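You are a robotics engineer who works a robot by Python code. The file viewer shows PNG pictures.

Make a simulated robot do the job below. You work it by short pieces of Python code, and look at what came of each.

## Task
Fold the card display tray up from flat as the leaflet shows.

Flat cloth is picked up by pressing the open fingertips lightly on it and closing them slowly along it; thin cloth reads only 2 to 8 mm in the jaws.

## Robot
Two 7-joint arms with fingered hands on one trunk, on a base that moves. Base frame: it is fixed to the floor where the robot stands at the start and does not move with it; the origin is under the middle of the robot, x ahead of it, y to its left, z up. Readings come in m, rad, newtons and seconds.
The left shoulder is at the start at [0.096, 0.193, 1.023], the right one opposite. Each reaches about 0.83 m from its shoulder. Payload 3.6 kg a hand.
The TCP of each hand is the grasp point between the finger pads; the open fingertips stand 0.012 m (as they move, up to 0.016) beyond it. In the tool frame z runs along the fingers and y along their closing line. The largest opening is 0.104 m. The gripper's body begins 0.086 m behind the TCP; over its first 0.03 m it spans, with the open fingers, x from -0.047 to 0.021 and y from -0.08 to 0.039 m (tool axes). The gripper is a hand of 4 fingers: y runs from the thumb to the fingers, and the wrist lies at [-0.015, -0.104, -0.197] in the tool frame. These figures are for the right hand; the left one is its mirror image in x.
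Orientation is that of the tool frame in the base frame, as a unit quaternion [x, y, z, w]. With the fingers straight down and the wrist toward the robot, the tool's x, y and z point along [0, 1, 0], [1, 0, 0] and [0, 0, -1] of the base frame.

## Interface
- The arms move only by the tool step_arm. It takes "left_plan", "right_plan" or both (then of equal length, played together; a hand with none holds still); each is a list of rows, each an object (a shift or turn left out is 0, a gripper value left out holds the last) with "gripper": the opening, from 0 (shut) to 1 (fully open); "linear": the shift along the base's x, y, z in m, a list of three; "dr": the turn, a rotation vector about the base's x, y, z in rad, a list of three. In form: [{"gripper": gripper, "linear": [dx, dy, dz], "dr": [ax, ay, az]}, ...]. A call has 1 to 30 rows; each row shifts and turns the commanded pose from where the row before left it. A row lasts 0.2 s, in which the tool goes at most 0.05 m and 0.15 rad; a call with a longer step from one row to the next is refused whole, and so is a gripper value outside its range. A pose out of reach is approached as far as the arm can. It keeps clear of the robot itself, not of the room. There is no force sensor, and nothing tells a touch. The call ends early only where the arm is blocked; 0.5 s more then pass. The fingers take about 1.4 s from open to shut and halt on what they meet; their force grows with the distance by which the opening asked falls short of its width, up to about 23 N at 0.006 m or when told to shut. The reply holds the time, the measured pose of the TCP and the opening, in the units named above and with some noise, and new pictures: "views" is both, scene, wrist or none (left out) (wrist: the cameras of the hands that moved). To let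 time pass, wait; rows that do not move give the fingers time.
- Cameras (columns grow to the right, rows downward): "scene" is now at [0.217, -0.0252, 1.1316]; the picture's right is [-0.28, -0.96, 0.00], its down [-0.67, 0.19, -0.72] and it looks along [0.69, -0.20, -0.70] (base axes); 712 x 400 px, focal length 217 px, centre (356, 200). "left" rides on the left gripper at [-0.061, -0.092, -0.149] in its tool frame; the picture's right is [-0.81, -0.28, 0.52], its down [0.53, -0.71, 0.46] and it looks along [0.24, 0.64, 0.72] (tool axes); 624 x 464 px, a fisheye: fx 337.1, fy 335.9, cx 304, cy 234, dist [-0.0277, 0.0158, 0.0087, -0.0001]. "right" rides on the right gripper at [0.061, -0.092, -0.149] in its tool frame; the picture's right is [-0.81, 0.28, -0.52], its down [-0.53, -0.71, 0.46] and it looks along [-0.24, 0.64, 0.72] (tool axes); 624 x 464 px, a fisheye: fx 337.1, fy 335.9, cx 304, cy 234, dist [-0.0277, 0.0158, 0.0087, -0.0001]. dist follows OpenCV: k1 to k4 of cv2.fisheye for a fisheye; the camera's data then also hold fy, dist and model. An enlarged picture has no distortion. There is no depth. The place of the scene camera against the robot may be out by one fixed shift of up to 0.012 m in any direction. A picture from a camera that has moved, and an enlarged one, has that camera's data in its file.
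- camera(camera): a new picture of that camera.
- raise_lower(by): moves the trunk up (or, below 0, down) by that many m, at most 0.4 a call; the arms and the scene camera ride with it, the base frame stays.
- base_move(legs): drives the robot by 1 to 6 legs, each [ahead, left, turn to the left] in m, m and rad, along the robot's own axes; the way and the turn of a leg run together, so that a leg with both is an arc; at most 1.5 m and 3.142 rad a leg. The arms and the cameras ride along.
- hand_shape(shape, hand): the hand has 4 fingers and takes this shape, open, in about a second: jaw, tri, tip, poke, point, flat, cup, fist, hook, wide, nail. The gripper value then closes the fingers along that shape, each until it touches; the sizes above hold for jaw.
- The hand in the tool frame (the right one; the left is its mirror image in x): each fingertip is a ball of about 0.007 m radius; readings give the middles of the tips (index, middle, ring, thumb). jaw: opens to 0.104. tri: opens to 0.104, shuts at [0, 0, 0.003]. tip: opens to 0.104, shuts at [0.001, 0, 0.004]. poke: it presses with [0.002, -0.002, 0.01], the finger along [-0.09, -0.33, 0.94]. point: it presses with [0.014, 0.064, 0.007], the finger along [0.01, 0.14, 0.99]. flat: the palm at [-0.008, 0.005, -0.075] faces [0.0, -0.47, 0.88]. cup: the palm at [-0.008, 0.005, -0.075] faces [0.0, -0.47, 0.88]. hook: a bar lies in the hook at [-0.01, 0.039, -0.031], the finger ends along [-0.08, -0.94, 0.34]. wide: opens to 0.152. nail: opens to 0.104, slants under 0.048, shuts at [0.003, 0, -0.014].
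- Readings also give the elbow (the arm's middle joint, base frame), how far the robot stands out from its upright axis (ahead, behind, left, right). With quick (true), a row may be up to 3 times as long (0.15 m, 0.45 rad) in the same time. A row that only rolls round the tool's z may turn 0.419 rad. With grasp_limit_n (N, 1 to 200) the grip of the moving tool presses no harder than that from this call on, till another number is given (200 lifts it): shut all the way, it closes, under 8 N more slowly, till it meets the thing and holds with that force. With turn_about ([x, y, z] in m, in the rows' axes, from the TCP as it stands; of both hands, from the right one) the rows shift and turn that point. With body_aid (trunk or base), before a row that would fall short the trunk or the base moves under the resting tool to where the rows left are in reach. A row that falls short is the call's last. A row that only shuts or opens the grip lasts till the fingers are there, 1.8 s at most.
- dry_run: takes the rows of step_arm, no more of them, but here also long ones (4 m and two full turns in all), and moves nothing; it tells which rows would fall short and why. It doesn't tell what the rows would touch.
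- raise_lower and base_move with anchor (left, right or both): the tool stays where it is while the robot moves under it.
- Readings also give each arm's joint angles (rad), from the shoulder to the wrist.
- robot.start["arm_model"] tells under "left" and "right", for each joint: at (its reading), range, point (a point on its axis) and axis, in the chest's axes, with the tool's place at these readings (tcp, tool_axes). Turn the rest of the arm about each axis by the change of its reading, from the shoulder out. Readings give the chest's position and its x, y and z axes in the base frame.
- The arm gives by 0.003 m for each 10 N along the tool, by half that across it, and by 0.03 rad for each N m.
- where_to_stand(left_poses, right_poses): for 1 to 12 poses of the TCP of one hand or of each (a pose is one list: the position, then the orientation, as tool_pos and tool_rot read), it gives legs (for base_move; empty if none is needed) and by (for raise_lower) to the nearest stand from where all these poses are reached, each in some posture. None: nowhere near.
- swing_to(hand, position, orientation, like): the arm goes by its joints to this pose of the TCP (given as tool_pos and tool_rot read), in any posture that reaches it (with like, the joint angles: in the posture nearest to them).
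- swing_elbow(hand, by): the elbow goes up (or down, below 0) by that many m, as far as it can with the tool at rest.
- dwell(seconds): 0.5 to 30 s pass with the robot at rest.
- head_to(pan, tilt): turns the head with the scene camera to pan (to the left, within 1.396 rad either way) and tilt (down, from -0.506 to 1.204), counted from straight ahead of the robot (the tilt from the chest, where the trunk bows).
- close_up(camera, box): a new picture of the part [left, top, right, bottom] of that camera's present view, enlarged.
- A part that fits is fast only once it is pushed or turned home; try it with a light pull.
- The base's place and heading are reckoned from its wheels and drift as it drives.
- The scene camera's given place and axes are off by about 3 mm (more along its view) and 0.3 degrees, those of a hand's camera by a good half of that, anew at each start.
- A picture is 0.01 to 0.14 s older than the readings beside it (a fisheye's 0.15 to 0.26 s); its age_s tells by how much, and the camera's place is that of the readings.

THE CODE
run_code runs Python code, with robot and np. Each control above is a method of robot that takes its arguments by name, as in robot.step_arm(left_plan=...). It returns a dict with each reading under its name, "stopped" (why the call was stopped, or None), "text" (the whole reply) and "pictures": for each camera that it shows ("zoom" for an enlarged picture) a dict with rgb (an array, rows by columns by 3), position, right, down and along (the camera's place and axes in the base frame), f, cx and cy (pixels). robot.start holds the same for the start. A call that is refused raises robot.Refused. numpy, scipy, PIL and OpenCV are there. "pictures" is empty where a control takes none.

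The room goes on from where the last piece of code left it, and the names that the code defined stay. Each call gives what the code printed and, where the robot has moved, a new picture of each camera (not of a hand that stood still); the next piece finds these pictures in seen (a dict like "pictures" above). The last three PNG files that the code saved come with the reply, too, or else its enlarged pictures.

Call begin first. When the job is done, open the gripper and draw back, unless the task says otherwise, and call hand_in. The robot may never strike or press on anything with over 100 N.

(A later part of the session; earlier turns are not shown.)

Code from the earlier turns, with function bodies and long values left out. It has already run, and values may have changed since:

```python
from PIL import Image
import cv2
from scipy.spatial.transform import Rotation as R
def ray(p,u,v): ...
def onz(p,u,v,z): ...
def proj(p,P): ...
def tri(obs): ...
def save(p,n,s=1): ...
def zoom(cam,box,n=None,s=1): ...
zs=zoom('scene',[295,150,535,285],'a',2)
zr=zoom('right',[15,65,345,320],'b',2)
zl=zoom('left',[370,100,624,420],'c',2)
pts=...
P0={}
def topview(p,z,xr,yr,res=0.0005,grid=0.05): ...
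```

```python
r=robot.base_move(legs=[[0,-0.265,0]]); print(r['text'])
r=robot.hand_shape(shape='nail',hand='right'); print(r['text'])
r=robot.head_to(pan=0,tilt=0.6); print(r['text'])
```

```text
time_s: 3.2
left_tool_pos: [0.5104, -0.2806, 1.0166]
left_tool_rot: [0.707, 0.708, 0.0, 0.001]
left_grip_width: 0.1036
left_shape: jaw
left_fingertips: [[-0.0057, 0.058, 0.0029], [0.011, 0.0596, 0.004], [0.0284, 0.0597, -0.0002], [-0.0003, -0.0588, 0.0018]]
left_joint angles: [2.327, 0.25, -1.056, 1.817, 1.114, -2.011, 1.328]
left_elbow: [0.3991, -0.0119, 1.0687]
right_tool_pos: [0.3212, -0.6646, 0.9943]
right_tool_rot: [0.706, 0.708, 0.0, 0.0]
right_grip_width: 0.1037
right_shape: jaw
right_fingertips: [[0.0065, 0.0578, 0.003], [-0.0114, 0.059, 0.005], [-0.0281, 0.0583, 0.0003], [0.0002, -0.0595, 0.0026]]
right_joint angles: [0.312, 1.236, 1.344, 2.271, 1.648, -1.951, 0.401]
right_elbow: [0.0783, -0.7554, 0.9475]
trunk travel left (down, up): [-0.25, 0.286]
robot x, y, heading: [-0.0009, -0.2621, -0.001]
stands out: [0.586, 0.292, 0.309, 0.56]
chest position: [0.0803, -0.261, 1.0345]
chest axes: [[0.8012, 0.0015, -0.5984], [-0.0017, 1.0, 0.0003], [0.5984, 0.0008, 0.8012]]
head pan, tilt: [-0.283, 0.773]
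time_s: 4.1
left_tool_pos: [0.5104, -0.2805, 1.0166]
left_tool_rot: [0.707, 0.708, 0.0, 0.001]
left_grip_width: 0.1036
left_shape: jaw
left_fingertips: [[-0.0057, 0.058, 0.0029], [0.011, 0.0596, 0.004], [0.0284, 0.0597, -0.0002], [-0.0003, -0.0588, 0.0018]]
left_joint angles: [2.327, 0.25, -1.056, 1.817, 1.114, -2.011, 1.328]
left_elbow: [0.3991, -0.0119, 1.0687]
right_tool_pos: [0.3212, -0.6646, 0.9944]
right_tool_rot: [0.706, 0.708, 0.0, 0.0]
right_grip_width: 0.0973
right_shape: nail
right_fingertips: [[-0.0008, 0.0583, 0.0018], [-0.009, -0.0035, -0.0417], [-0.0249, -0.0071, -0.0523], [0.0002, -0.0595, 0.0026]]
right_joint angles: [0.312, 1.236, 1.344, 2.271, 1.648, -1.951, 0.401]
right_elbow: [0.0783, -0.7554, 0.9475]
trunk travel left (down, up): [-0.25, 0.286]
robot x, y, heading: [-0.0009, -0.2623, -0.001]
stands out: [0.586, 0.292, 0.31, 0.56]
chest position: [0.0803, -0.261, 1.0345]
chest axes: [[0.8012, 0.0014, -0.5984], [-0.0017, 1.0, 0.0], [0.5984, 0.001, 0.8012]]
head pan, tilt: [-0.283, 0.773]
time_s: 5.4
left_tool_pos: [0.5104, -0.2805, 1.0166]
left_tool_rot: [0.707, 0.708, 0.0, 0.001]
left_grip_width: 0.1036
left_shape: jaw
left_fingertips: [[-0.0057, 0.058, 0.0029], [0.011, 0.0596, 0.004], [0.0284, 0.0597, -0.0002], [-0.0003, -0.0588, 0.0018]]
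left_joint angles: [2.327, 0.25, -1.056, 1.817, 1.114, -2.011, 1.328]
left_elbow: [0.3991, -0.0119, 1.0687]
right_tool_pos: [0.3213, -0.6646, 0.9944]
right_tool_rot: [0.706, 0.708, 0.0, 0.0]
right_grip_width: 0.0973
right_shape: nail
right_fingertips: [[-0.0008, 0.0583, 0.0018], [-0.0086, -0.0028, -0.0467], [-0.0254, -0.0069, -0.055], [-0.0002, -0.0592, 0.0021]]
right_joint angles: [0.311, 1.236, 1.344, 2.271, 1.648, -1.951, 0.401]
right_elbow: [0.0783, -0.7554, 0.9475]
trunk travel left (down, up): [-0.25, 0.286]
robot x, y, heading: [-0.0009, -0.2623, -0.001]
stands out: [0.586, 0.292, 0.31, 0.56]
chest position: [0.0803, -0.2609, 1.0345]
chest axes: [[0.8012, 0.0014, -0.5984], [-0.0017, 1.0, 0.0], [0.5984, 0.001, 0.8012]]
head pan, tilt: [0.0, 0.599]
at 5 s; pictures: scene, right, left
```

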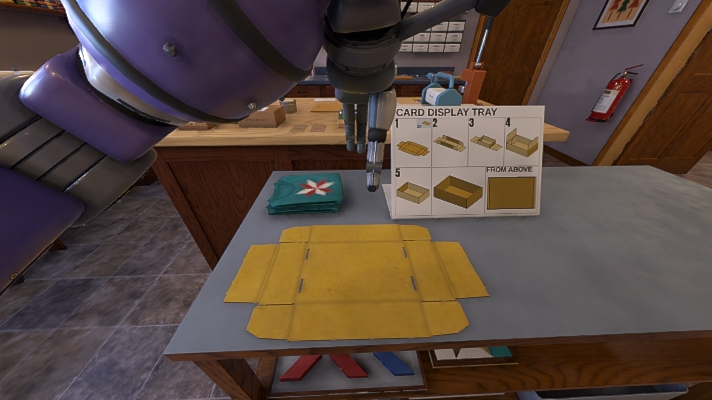

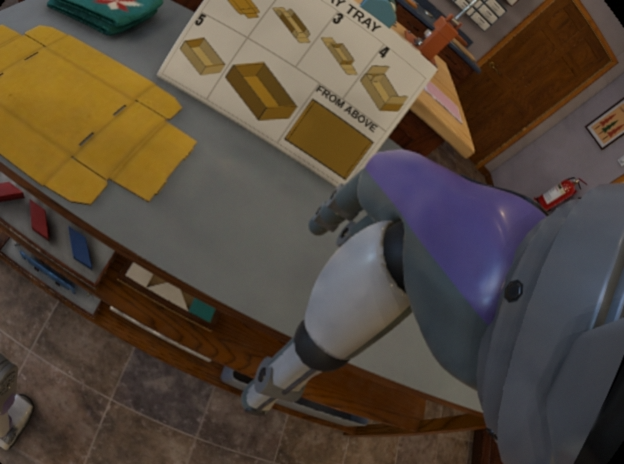

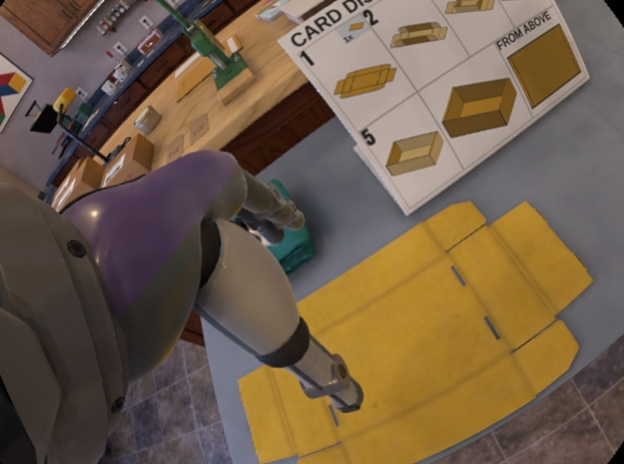

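```python
S=r
def upd(r):
    global S
    if 'left_tool_pos' in r: S=r
    return r
def pose(h): return np.array(S[h+'_tool_pos'],float),R.from_quat(S[h+'_tool_rot'])
def tips(h):
    p,q=pose(h); return p+q.apply(np.array(S[h+'_fingertips']))
CMD={h:pose(h) for h in ('left','right')}
DOWN=R.from_matrix(np.array([[0,1,0],[1,0,0],[0,0,-1]],float).T)
CMD={h:(CMD[h][0],DOWN) for h in CMD}
def Rz(d): return R.from_euler('z',d,degrees=True)
def Ry(d): return R.from_euler('y',d,degrees=True)
def Rx(d): return R.from_euler('x',d,degrees=True)
AM=robot.start['arm_model']
def fk(h,q,chest=None):
    m=AM[h]; Rm=np.eye(3); t=np.zeros(3); pts=[]
    for i in range(7):
        a=np.array(m['axis'][i]); a=a/np.linalg.norm(a); c=np.array(m['point'][i])
        pts.append(Rm@c+t)
        Ri=R.from_rotvec(a*(q[i]-m['at'][i])).as_matrix()
        t=t+Rm@(c-Ri@c); Rm=Rm@Ri
    p=Rm@np.array(m['tcp'])+t; A=Rm@np.array(m['tool_axes']).T
    C=np.array(S['chest axes']).T; c0=np.array(S['chest position'])
    return C@p+c0,C@A,np.array(pts)@C.T+c0
for h in CMD: print(fk(h,S[h+'_joint angles']))
def st(hs=('left','right')):
    for h in hs:
        p,q=pose(h); cp,cq=CMD[h]
        print(h,'pos',p,'err mm',np.round((p-cp)*1000,1),'rot err deg',np.round(np.degrees((q*cq.inv()).as_rotvec()),1),'w',S[h+'_grip_width'],S[h+'_shape'],'q',S[h+'_joint angles'])
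    if S.get('stopped'): print('STOPPED',S['stopped'])
def mkrows(h,wps,vl,vr,n=None):
    # wps: list of (pos,rot,grip)
    p,q=CMD[h]; segs=[]
    for w in wps:
        P=p if w[0] is None else np.array(w[0],float); Q=q if w[1] is None else w[1]
        dl=P-p; dr=(Q*q.inv()).as_rotvec()
        k=max(1,int(np.ceil(max(np.linalg.norm(dl)/vl,np.linalg.norm(dr)/vr)-1e-9)))
        segs.append([dl,dr,k,w[2] if len(w)>2 else None]); p,q=P,Q
    return segs
def go(L=None,Rr=None,vl=0.03,vr=0.12,dry=False,quiet=False,**kw):
    plans={}
    for h,w in (('left',L),('right',Rr)):
        if w is not None:
            if isinstance(w,tuple): w=[w]
            plans[h]=mkrows(h,w,vl,vr)
    ns=max(len(s) for s in plans.values())
    for s in plans.values():
        while len(s)<ns: s.append([np.zeros(3),np.zeros(3),1,None])
    rows={h:[] for h in plans}
    for i in range(ns):
        k=max(s[i][2] for s in plans.values())
        for h,s in plans.items():
            for j in range(k):
                row={'linear':(s[i][0]/k).tolist(),'dr':(s[i][1]/k).tolist()}
                if s[i][3] is not None: row['gripper']=float(s[i][3])
                rows[h].append(row)
    N=len(next(iter(rows.values())))
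    if dry:
        r=robot.dry_run(**{h+'_plan':rows[h][:30] for h in rows}); print(N,r['text']); return r
    for a in range(0,N,30):
        r=upd(robot.step_arm(**{h+'_plan':rows[h][a:a+30] for h in rows},**kw))
        for h in rows:
            p,q=CMD[h]
            for row in rows[h][a:a+30]:
                p=p+np.array(row['linear']); q=R.from_rotvec(row['dr'])*q
            CMD[h]=(p,q)
        if r['stopped']:
            print('STOPPED:',r['stopped']); print(r['text'][:600]); st(list(rows))
            for h in rows: CMD[h]=pose(h)
            raise RuntimeError('stopped')
    if not quiet: st(list(rows))
    return r
go(L=([0.42,0.05,0.95],DOWN),Rr=([0.45,-0.40,0.95],Rz(90)*DOWN),dry=True)
```

```text
(array([ 0.5106, -0.2817,  1.0173]), array([[-0.0029,  1.    , -0.0001],
       [ 1.    ,  0.0029,  0.    ],
       [-0.    , -0.0001, -1.    ]]), array([[ 0.0961, -0.1363,  1.0225],
       [ 0.096 , -0.0683,  1.0225],
       [ 0.186 , -0.0449,  1.0329],
       [ 0.4008, -0.0151,  1.0722],
       [ 0.4218, -0.095 ,  1.1223],
       [ 0.4061, -0.2671,  1.2146],
       [ 0.4392, -0.2669,  1.1707]]))
(array([ 0.3225, -0.6644,  0.9929]), array([[-0.0029,  1.    , -0.0009],
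       [ 1.    ,  0.0028, -0.001 ],
       [-0.0011, -0.0009, -1.    ]]), array([[ 0.0965, -0.3855,  1.0225],
       [ 0.0967, -0.4535,  1.0225],
       [ 0.0868, -0.5419,  0.9934],
       [ 0.0788, -0.7575,  0.9489],
       [ 0.1284, -0.751 ,  1.0315],
       [ 0.2183, -0.6796,  1.1902],
       [ 0.2513, -0.6796,  1.1462]]))
14 every row is in reach
left fingertips at the last pose, as now bent (base frame): [[0.477, 0.043, 0.947], [0.478, 0.06, 0.946], [0.479, 0.077, 0.95], [0.36, 0.049, 0.948]]
right fingertips at the last pose, as now bent (base frame): [[0.451, -0.342, 0.946], [0.46, -0.403, 0.995], [0.476, -0.407, 1.003], [0.451, -0.46, 0.946]]
at 8 s; pictures: scene
```

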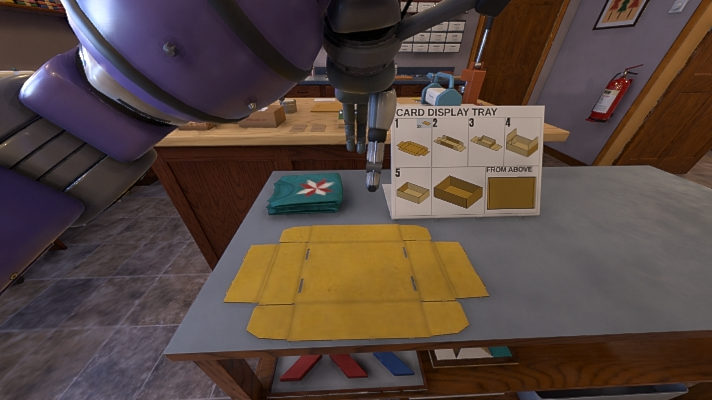

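```python
go(L=([0.45,0.05,0.98],DOWN),Rr=([0.45,-0.33,0.95],Rz(90)*DOWN))
for g in (0.8,0.6,0.45,0.3,0.15,0.0):
    go(Rr=(None,None,g),quiet=True); upd(robot.dwell(seconds=0.5))
    print(g,S['right_grip_width'],S['right_fingertips'])
    if g in (0.45,0.0):
        p=robot.camera(camera='scene')['pictures']['scene']; c=proj(p,pose('right')[0]+[0,0,0.02])[0]
        zoom('scene',[c[0]-70,c[1]-55,c[0]+70,c[1]+35],'a' if g else 'b',2)
```

```text
left pos [0.4495 0.048  0.9806] err mm [-0.5 -2.   0.6] rot err deg [-0.1 -0.1  0.1] w 0.1036 jaw q [2.309, 1.449, -1.094, 2.213, 1.482, -1.555, 0.749]
right pos [ 0.4518 -0.3298  0.947 ] err mm [ 1.8  0.2 -3. ] rot err deg [0.1 0.3 0.2] w 0.0973 nail q [-0.288, 2.321, 1.148, 1.927, 2.407, -0.972, -0.716]
0.8 0.0841 [[0.0005, 0.0479, 0.0043], [-0.009, -0.0035, -0.0472], [-0.0254, -0.0069, -0.055], [-0.0001, -0.0488, 0.0027]]
0.6 0.0625 [[0.0008, 0.0372, -0.0025], [-0.009, -0.0035, -0.0472], [-0.0254, -0.0069, -0.055], [-0.0009, -0.0393, -0.0042]]
0.45 0.045 [[0.0009, 0.0303, -0.014], [-0.0093, -0.004, -0.0466], [-0.0246, -0.0067, -0.0549], [0.001, -0.0308, -0.014]]
0.3 0.0308 [[0.0024, 0.0231, -0.0133], [-0.0091, -0.0044, -0.0467], [-0.0242, -0.0067, -0.0559], [0.0026, -0.0229, -0.0154]]
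0.15 0.0158 [[0.0038, 0.0156, -0.0133], [-0.0089, -0.0039, -0.0482], [-0.0242, -0.0067, -0.0559], [0.002, -0.0163, -0.0152]]
0.0 0.0 [[0.0036, 0.0032, -0.0145], [-0.0084, -0.0046, -0.0516], [-0.0247, -0.0072, -0.0601], [0.002, -0.0072, -0.0148]]
at 23 s; pictures: scene, right, left, a.png, b.png
```

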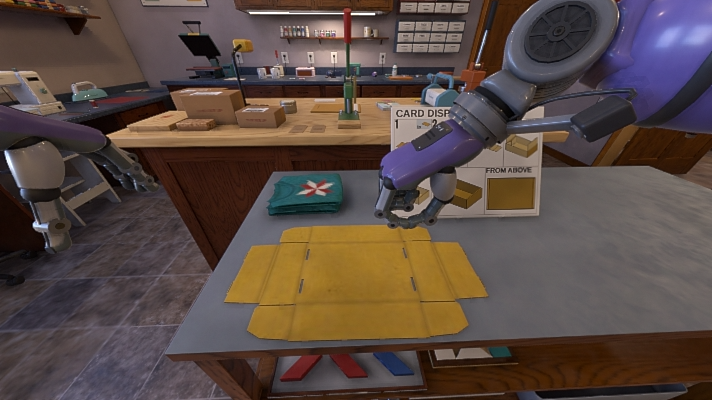

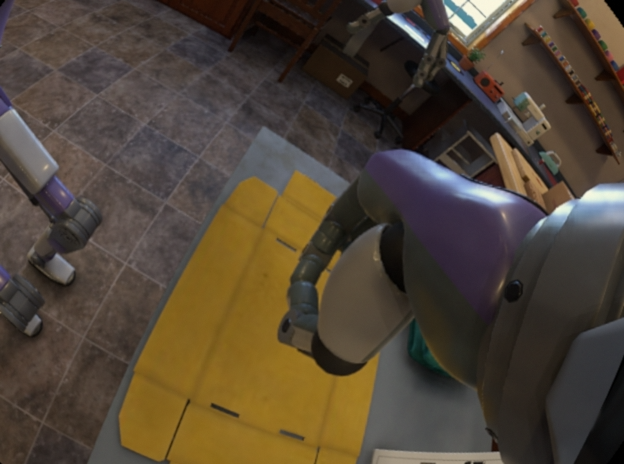

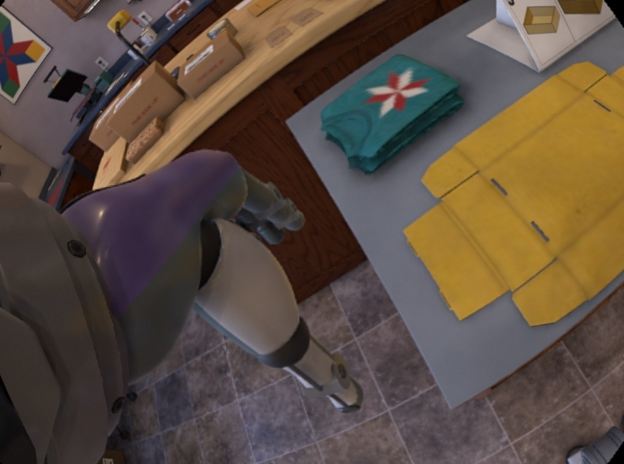

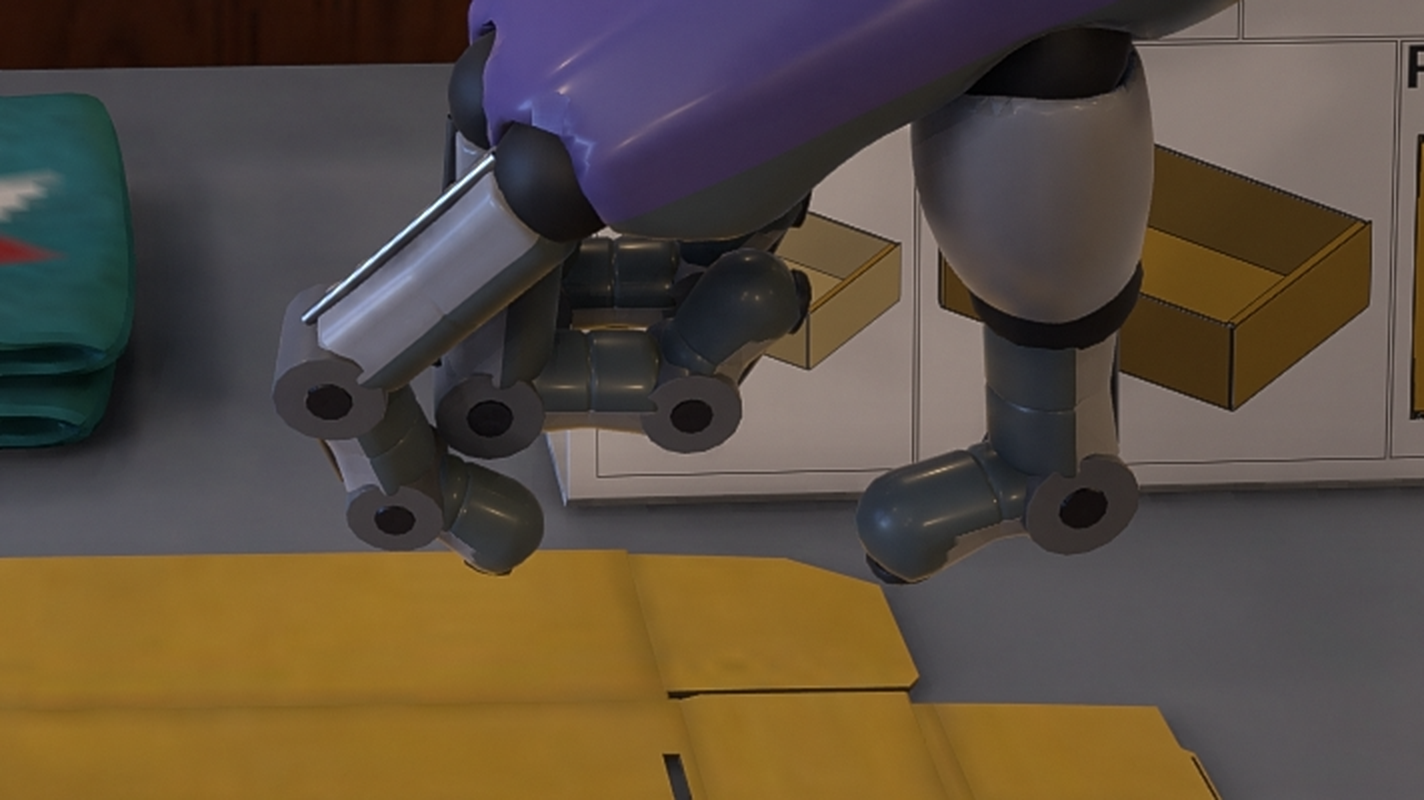

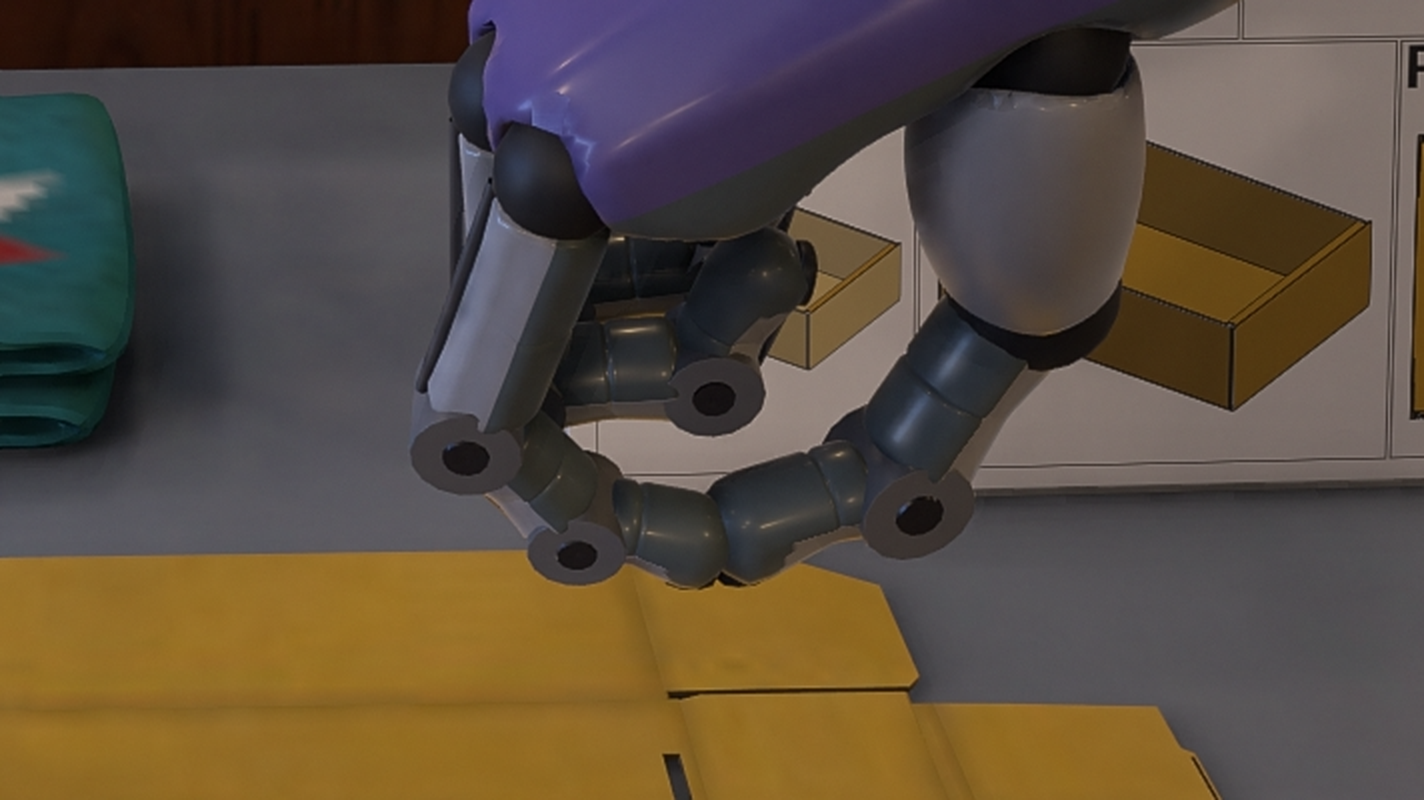

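```python
ims=[]
go(Rr=([0.45,-0.30,1.0],None,1.0),quiet=True)
for sh,gs in (('jaw',(1,0.5,0)),('point',(1,)),('poke',(1,)),('hook',(1,)),('flat',(1,)),('wide',(1,)),('tip',(0,))):
    upd(robot.hand_shape(shape=sh,hand='right'))
    for g in gs:
        go(Rr=(None,None,g),quiet=True); upd(robot.dwell(seconds=0.5))
        print(sh,g,S['right_grip_width'],S['right_fingertips'])
        p=robot.camera(camera='scene')['pictures']['scene']; c=proj(p,pose('right')[0]+[0,0,0.02])[0]
        z=zoom('scene',[c[0]-110,c[1]-80,c[0]+110,c[1]+40]); im=z['rgb'].copy()
        for t in proj(z,tips('right')): cv2.drawMarker(im,(int(t[0]),int(t[1])),(255,0,0),cv2.MARKER_CROSS,8,1)
        cv2.putText(im,'%s %s'%(sh,g),(10,30),0,1,(255,255,255),2); ims.append(im)
    go(Rr=(None,None,1.0),quiet=True)
save(np.vstack([np.hstack(ims[i:i+3]) for i in (0,3,6)]),'a')
```

```text
jaw 1 0.0964 [[0.006, 0.0587, 0.0028], [-0.0104, 0.0591, 0.004], [-0.0272, 0.059, -0.0002], [0.0002, -0.0587, 0.0022]]
jaw 0.5 0.0518 [[0.0065, 0.033, 0.0048], [-0.0108, 0.0335, 0.0037], [-0.0272, 0.0345, 0.0008], [0.0, -0.0343, 0.0026]]
jaw 0 0.0002 [[0.0076, 0.002, 0.0028], [-0.0096, 0.0014, 0.0034], [-0.0276, 0.0045, -0.0002], [-0.001, -0.0021, 0.0009]]
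point 1 0.0 [[0.0139, 0.0631, -0.0003], [-0.0107, -0.0069, -0.058], [-0.0249, -0.01, -0.0626], [0.0177, 0.0309, -0.0268]]
poke 1 0.0 [[0.0016, 0.0011, 0.0033], [-0.0088, -0.0037, -0.0465], [-0.0248, -0.0072, -0.0552], [0.0064, -0.0027, -0.0409]]
hook 1 0.0395 [[0.0075, 0.0339, -0.0175], [-0.0095, 0.0368, -0.0108], [-0.0279, 0.0306, -0.0156], [0.0494, 0.0487, -0.0423]]
flat 1 0.0001 [[0.0113, 0.0957, -0.0244], [-0.0112, 0.1067, -0.0199], [-0.0327, 0.0973, -0.0233], [0.0406, 0.0568, -0.0473]]
wide 1 0.1518 [[0.0059, 0.0813, -0.0143], [-0.0104, 0.0837, -0.0143], [-0.0281, 0.0833, -0.0169], [-0.0004, -0.0843, -0.0156]]
tip 0 0.0345 [[-0.0001, 0.0325, 0.0038], [-0.0075, -0.0041, -0.0464], [-0.0248, -0.0064, -0.055], [0.0004, -0.0146, 0.0026]]
at 63 s; pictures: scene, right
```

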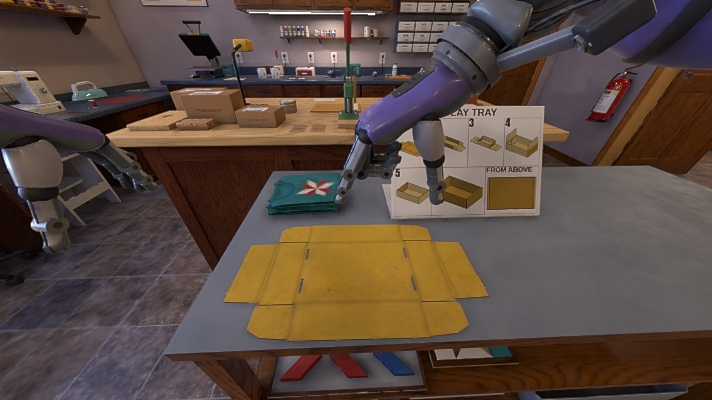

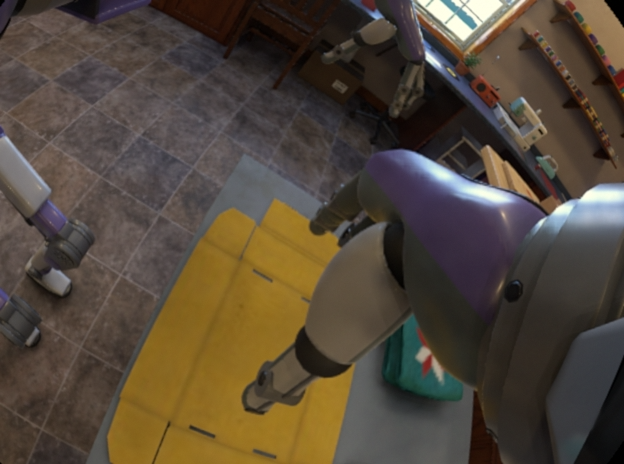

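View /workdir/runs/start0/a.png

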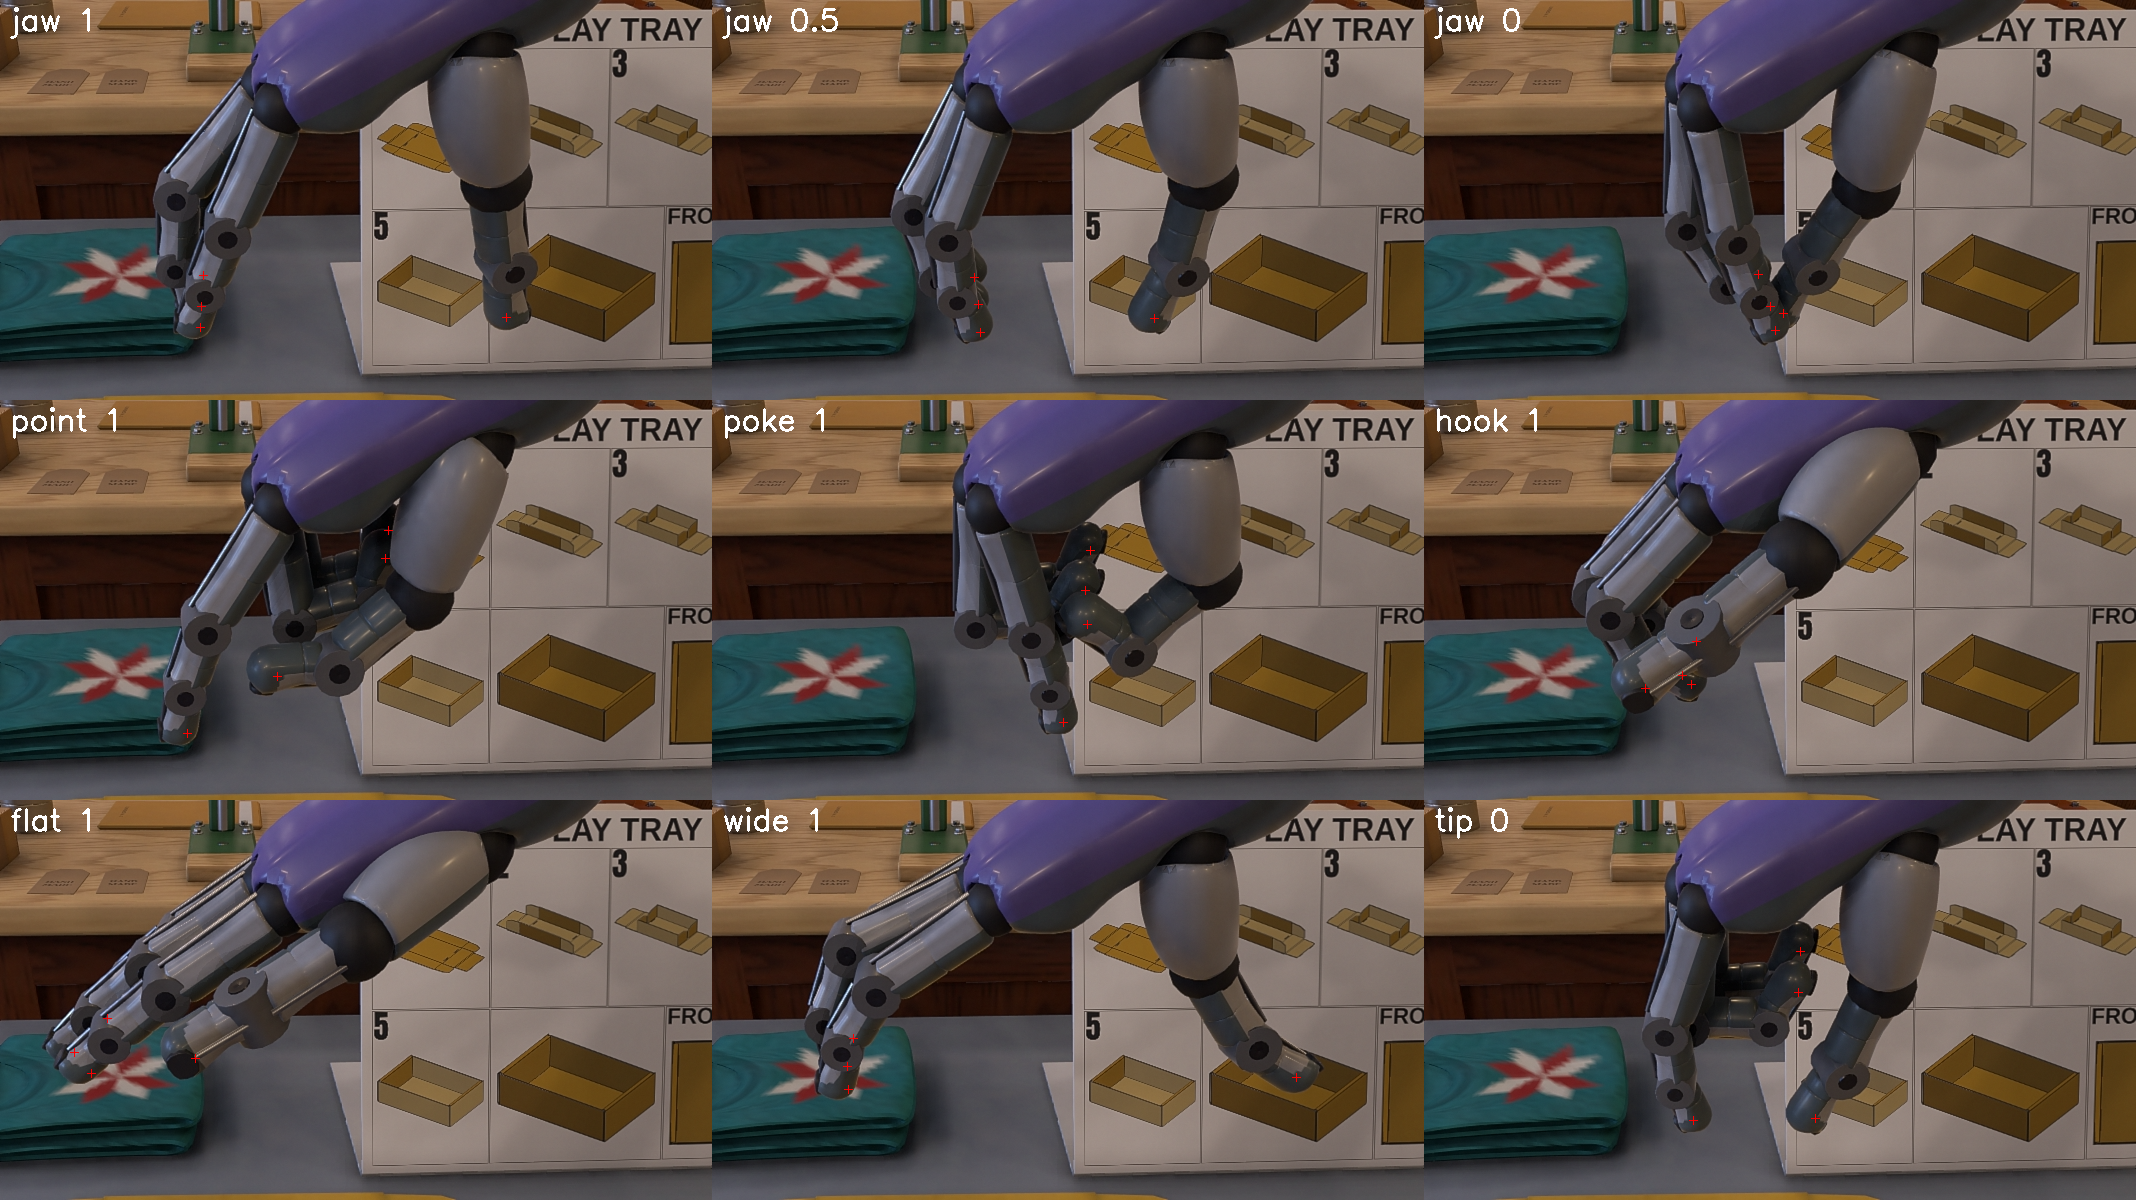

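```python
upd(robot.hand_shape(shape='nail',hand='right'))
go(Rr=(None,None,0.45),quiet=True)
p=robot.camera(camera='scene')['pictures']['scene']; print({k:v for k,v in p.items() if k!='rgb'})
Q=Ry(25)*Rz(90)*DOWN
go(Rr=([0.42,-0.29,1.03],Q),dry=True)
```

```text
{'position': array([ 0.2284, -0.2604,  1.1488]), 'right': array([ 0.0014, -1.    ,  0.    ]), 'down': array([-0.5641, -0.0008, -0.8257]), 'along': array([ 0.8257,  0.0012, -0.5641]), 'f': 216.7, 'cx': 356.0, 'cy': 200.0, 'age_s': 0.045}
4 every row is in reach
right fingertips at the last pose, as now bent (base frame): [[0.426, -0.26, 1.041], [0.449, -0.294, 1.067], [0.467, -0.297, 1.068], [0.427, -0.32, 1.042]]
at 68 s; pictures: scene, right
```

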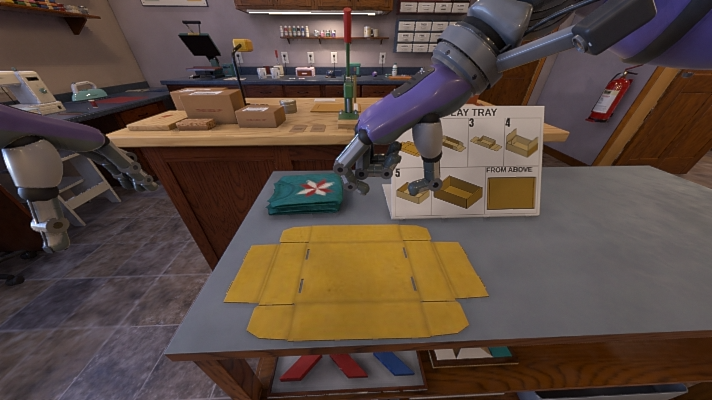

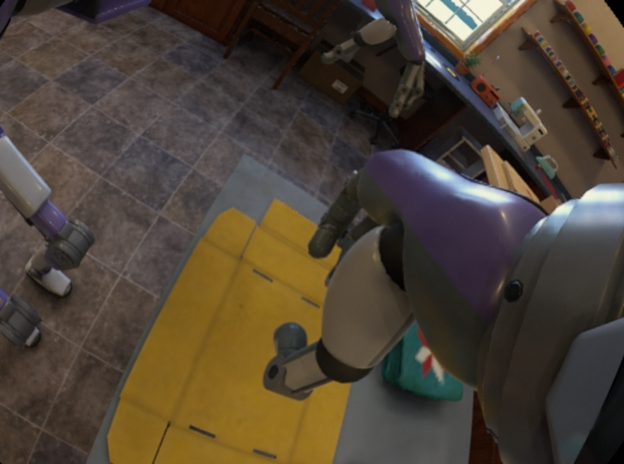

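```python
go(Rr=([0.42,-0.27,1.04],Q))
p=robot.camera(camera='scene')['pictures']['scene']; c=proj(p,tips('right')[[0,3]].mean(0))[0]
z=zoom('scene',[c[0]-59,c[1]-40,c[0]+59,c[1]+26]); im=z['rgb'].copy()
im=np.clip((im/255.)**0.6*255,0,255).astype(np.uint8)
for t in proj(z,tips('right')): cv2.drawMarker(im,(int(t[0]),int(t[1])),(255,0,0),cv2.MARKER_CROSS,8,1)
save(im,'a',2); print(z['f'],np.linalg.norm(tips('right')[0]-z['position']),S['right_fingertips'])
```

```text
right pos [ 0.4194 -0.2719  1.0393] err mm [-0.6 -1.9 -0.7] rot err deg [0.1 0.2 0.1] w 0.0466 nail q [-0.52, 2.562, 1.597, 1.559, 2.571, -1.415, -0.365]
1307.5 0.21724457029044777 [[0.0012, 0.0307, -0.0142], [-0.0094, -0.0038, -0.047], [-0.0248, -0.0064, -0.055], [0.0006, -0.0308, -0.0146]]
at 69 s; pictures: scene, right, a.png
```

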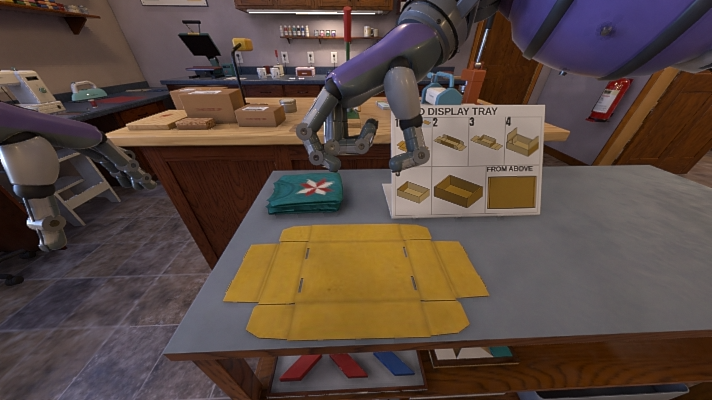

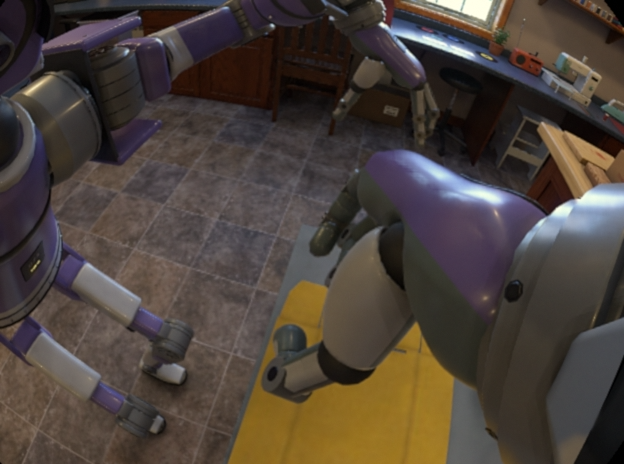

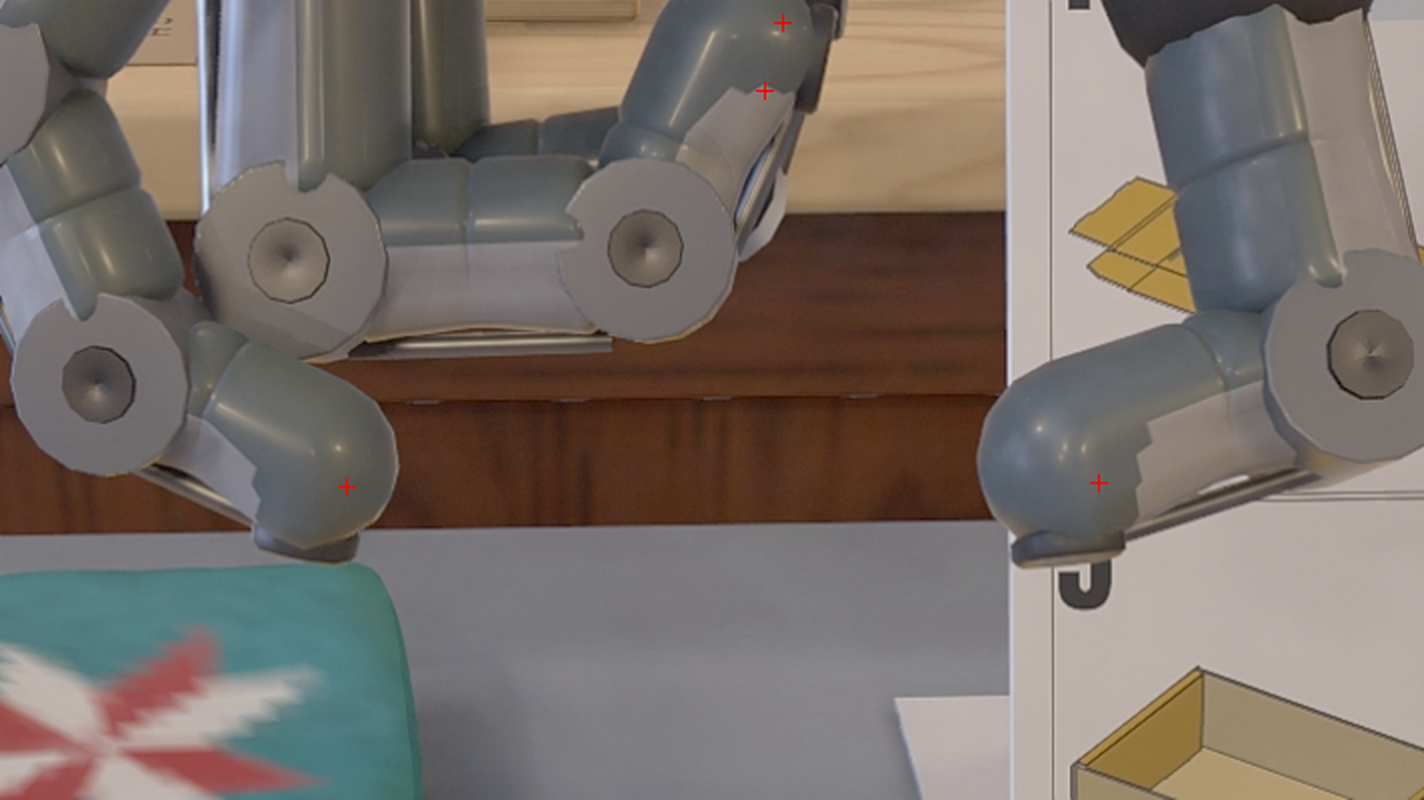

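```python
go(Rr=([0.50,-0.52,0.95],Rz(30)*DOWN))
upd(robot.head_to(pan=0,tilt=0.9))
def scene(): return robot.camera(camera='scene')['pictures']['scene']
def zoomat(cam,P,hw,n=None,s=1,asp=None,gamma=None):
    p=robot.camera(camera=cam)['pictures'][cam]; c=proj(p,P)[0]
    H,W=p['rgb'].shape[:2]
    hh=hw*(400/712 if cam=='scene' else 0.75) if asp is None else hw*asp
    x0=np.clip(c[0]-hw,0,W-2*hw); y0=np.clip(c[1]-hh,0,H-2*hh)
    z=zoom(cam,[x0,y0,x0+2*hw,y0+2*hh])
    if n:
        im=z['rgb']
        if gamma: im=np.clip((im/255.)**gamma*255,0,255).astype(np.uint8)
        save(im,n,s)
    return z
z=zoomat('scene',[0.52,-0.265,0.763],135,'a',2)
save(topview(z,0.763,(0.35,0.72),(-0.56,0.04)),'b')
```

```text
right pos [ 0.5004 -0.5213  0.9497] err mm [ 0.4 -1.3 -0.3] rot err deg [ 0.1 -0.1  0.1] w 0.0466 nail q [-0.342, 1.824, 1.318, 2.021, 1.716, -1.155, 0.204]
at 73 s; pictures: scene, right, a.png, b.png
```

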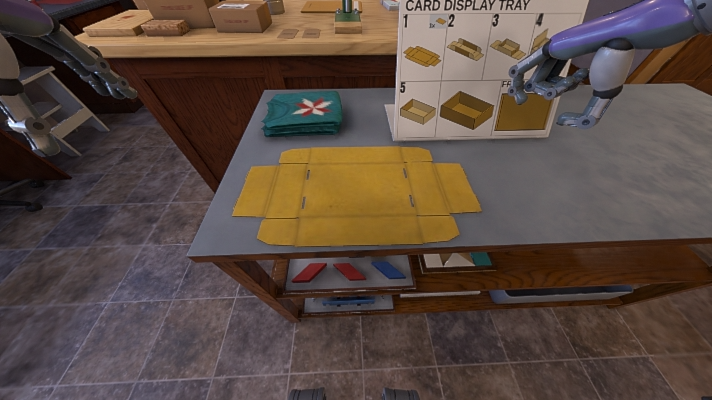

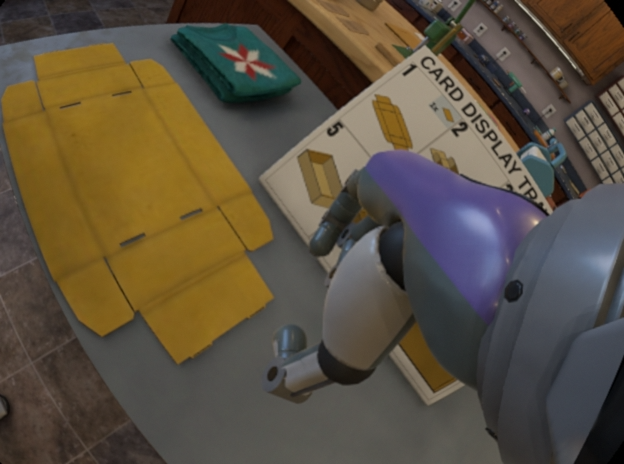

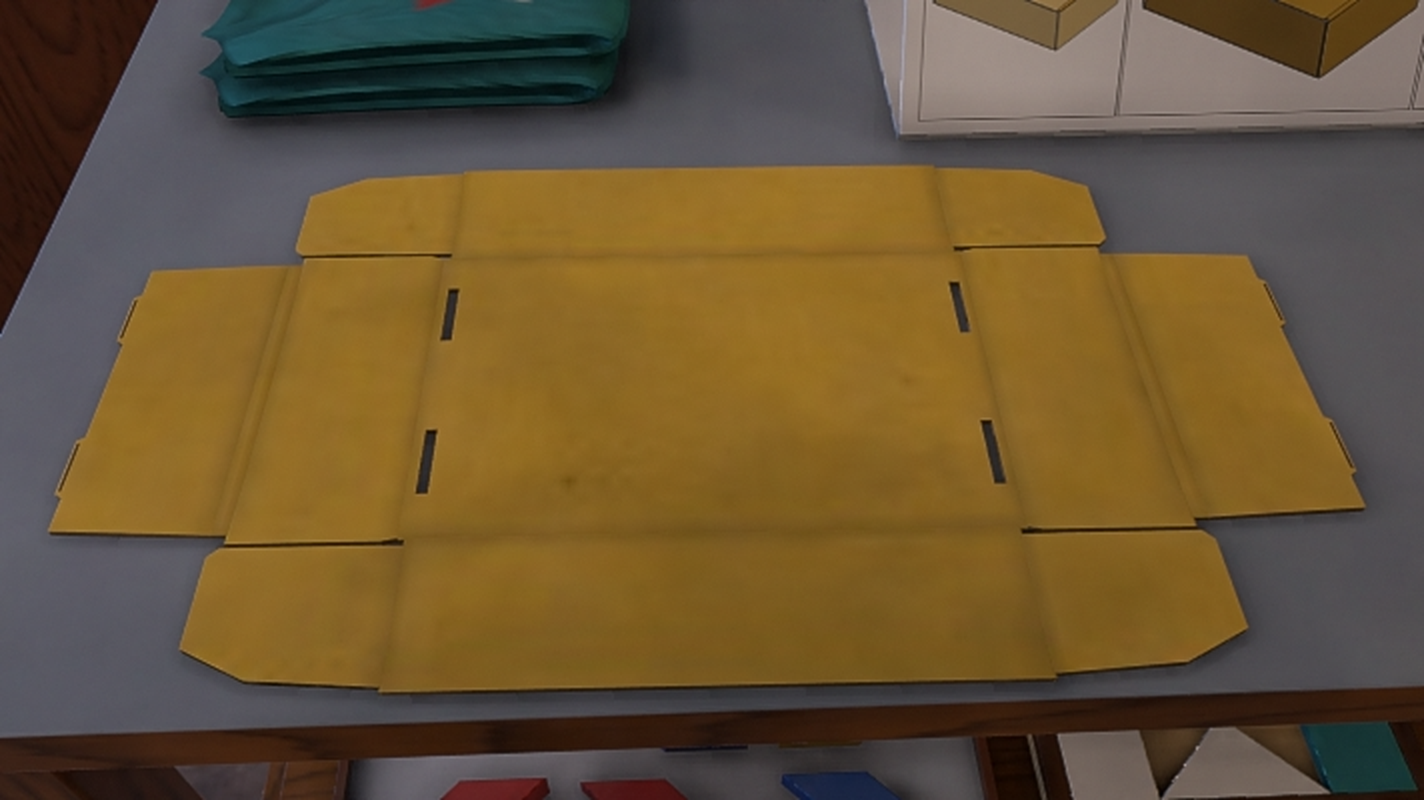

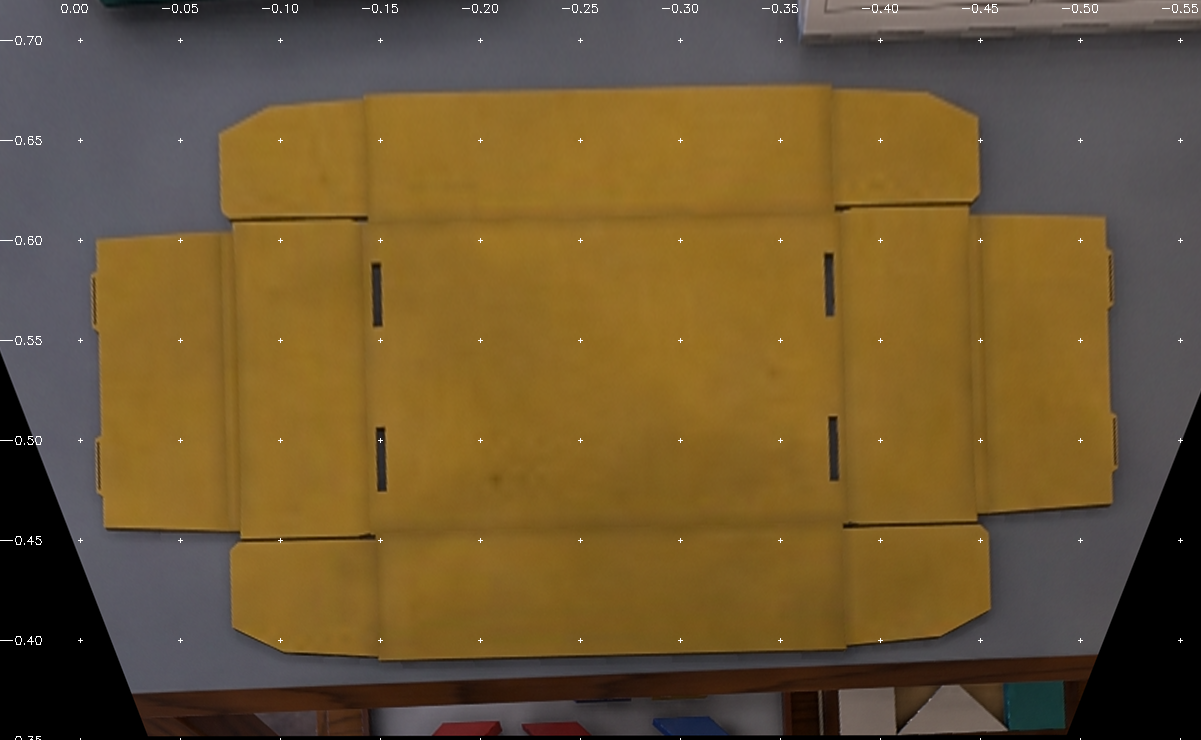

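```python
QL=Rz(-90)*DOWN
go(L=[([0.49,-0.18,0.90],QL,0.8),([0.49,-0.22,0.80],QL)],dry=True)
go(L=[([0.49,-0.18,0.90],QL,0.8),([0.49,-0.22,0.80],QL)])
def probe(h,d,n,thr=0.0012,show=True):
    d=np.array(d,float); u=d/np.linalg.norm(d); out=[]
    for i in range(n):
        w=(CMD[h][0]+d,None)
        go(**{('L' if h=='left' else 'Rr'):w},quiet=True)
        e=(CMD[h][0]-pose(h)[0]); T=tips(h)
        out.append(e@u)
        if show: print('cmd',CMD[h][0],'lag mm',np.round(e*1000,1),'tips z',T[:,2],'idx',T[0])
        if e@u-out[0]>thr: break
go(L=([0.49,-0.22,0.784],QL))
probe('left',[0,0,-0.002],8)
```

```text
18 every row is in reach
left fingertips at the last pose, as now bent (base frame): [[0.485, -0.279, 0.798], [0.502, -0.28, 0.797], [0.519, -0.281, 0.801], [0.491, -0.162, 0.799]]
left pos [ 0.4918 -0.2201  0.8013] err mm [ 1.8 -0.1  1.3] rot err deg [ 0.2 -0.1  0.2] w 0.0844 jaw q [1.965, 0.728, -1.321, 1.827, 1.735, -1.138, -0.555]
left pos [ 0.4909 -0.2209  0.7842] err mm [ 0.9 -0.9  0.2] rot err deg [ 0.1 -0.1  0.2] w 0.0844 jaw q [1.932, 0.728, -1.33, 1.822, 1.712, -1.114, -0.572]
cmd [ 0.49  -0.22   0.782] lag mm [-1.4  1.9 -0.5] tips z [0.7784 0.7779 0.7829 0.7803] idx [ 0.4856 -0.2707  0.7784]
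cmd [ 0.49 -0.22  0.78] lag mm [-0.8  1.9 -2.6] tips z [0.7785 0.778  0.783  0.7804] idx [ 0.485  -0.2707  0.7785]
at 78 s; pictures: scene, left
```

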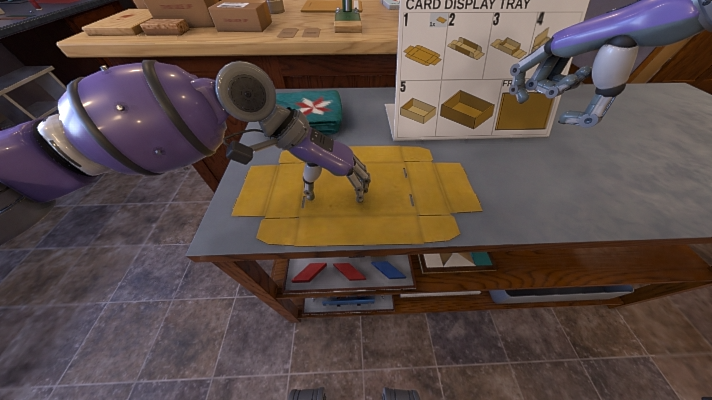

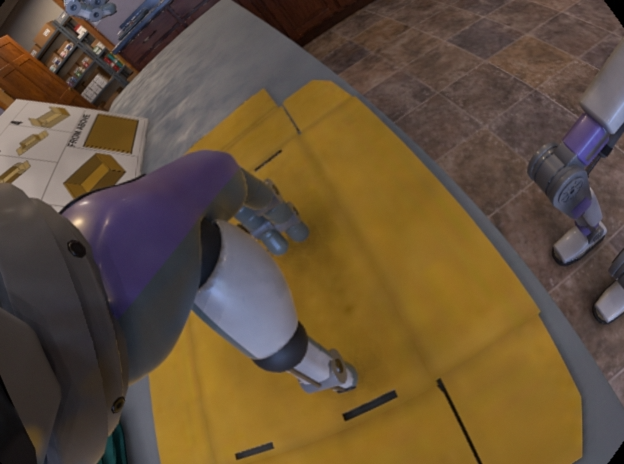

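```python
upd(robot.dwell(seconds=1)); st(['left'])
z1=zoomat('scene',tips('left').mean(0),59,'a',2)
z2=zoomat('left',tips('left').mean(0),130,'b',1.5)
```

```text
left pos [ 0.4908 -0.222   0.7827] err mm [ 0.8 -2.   2.7] rot err deg [ 0.2 -0.1  0.2] w 0.0844 jaw q [1.927, 0.728, -1.332, 1.82, 1.707, -1.11, -0.574]
at 79 s; pictures: scene, a.png, b.png
```

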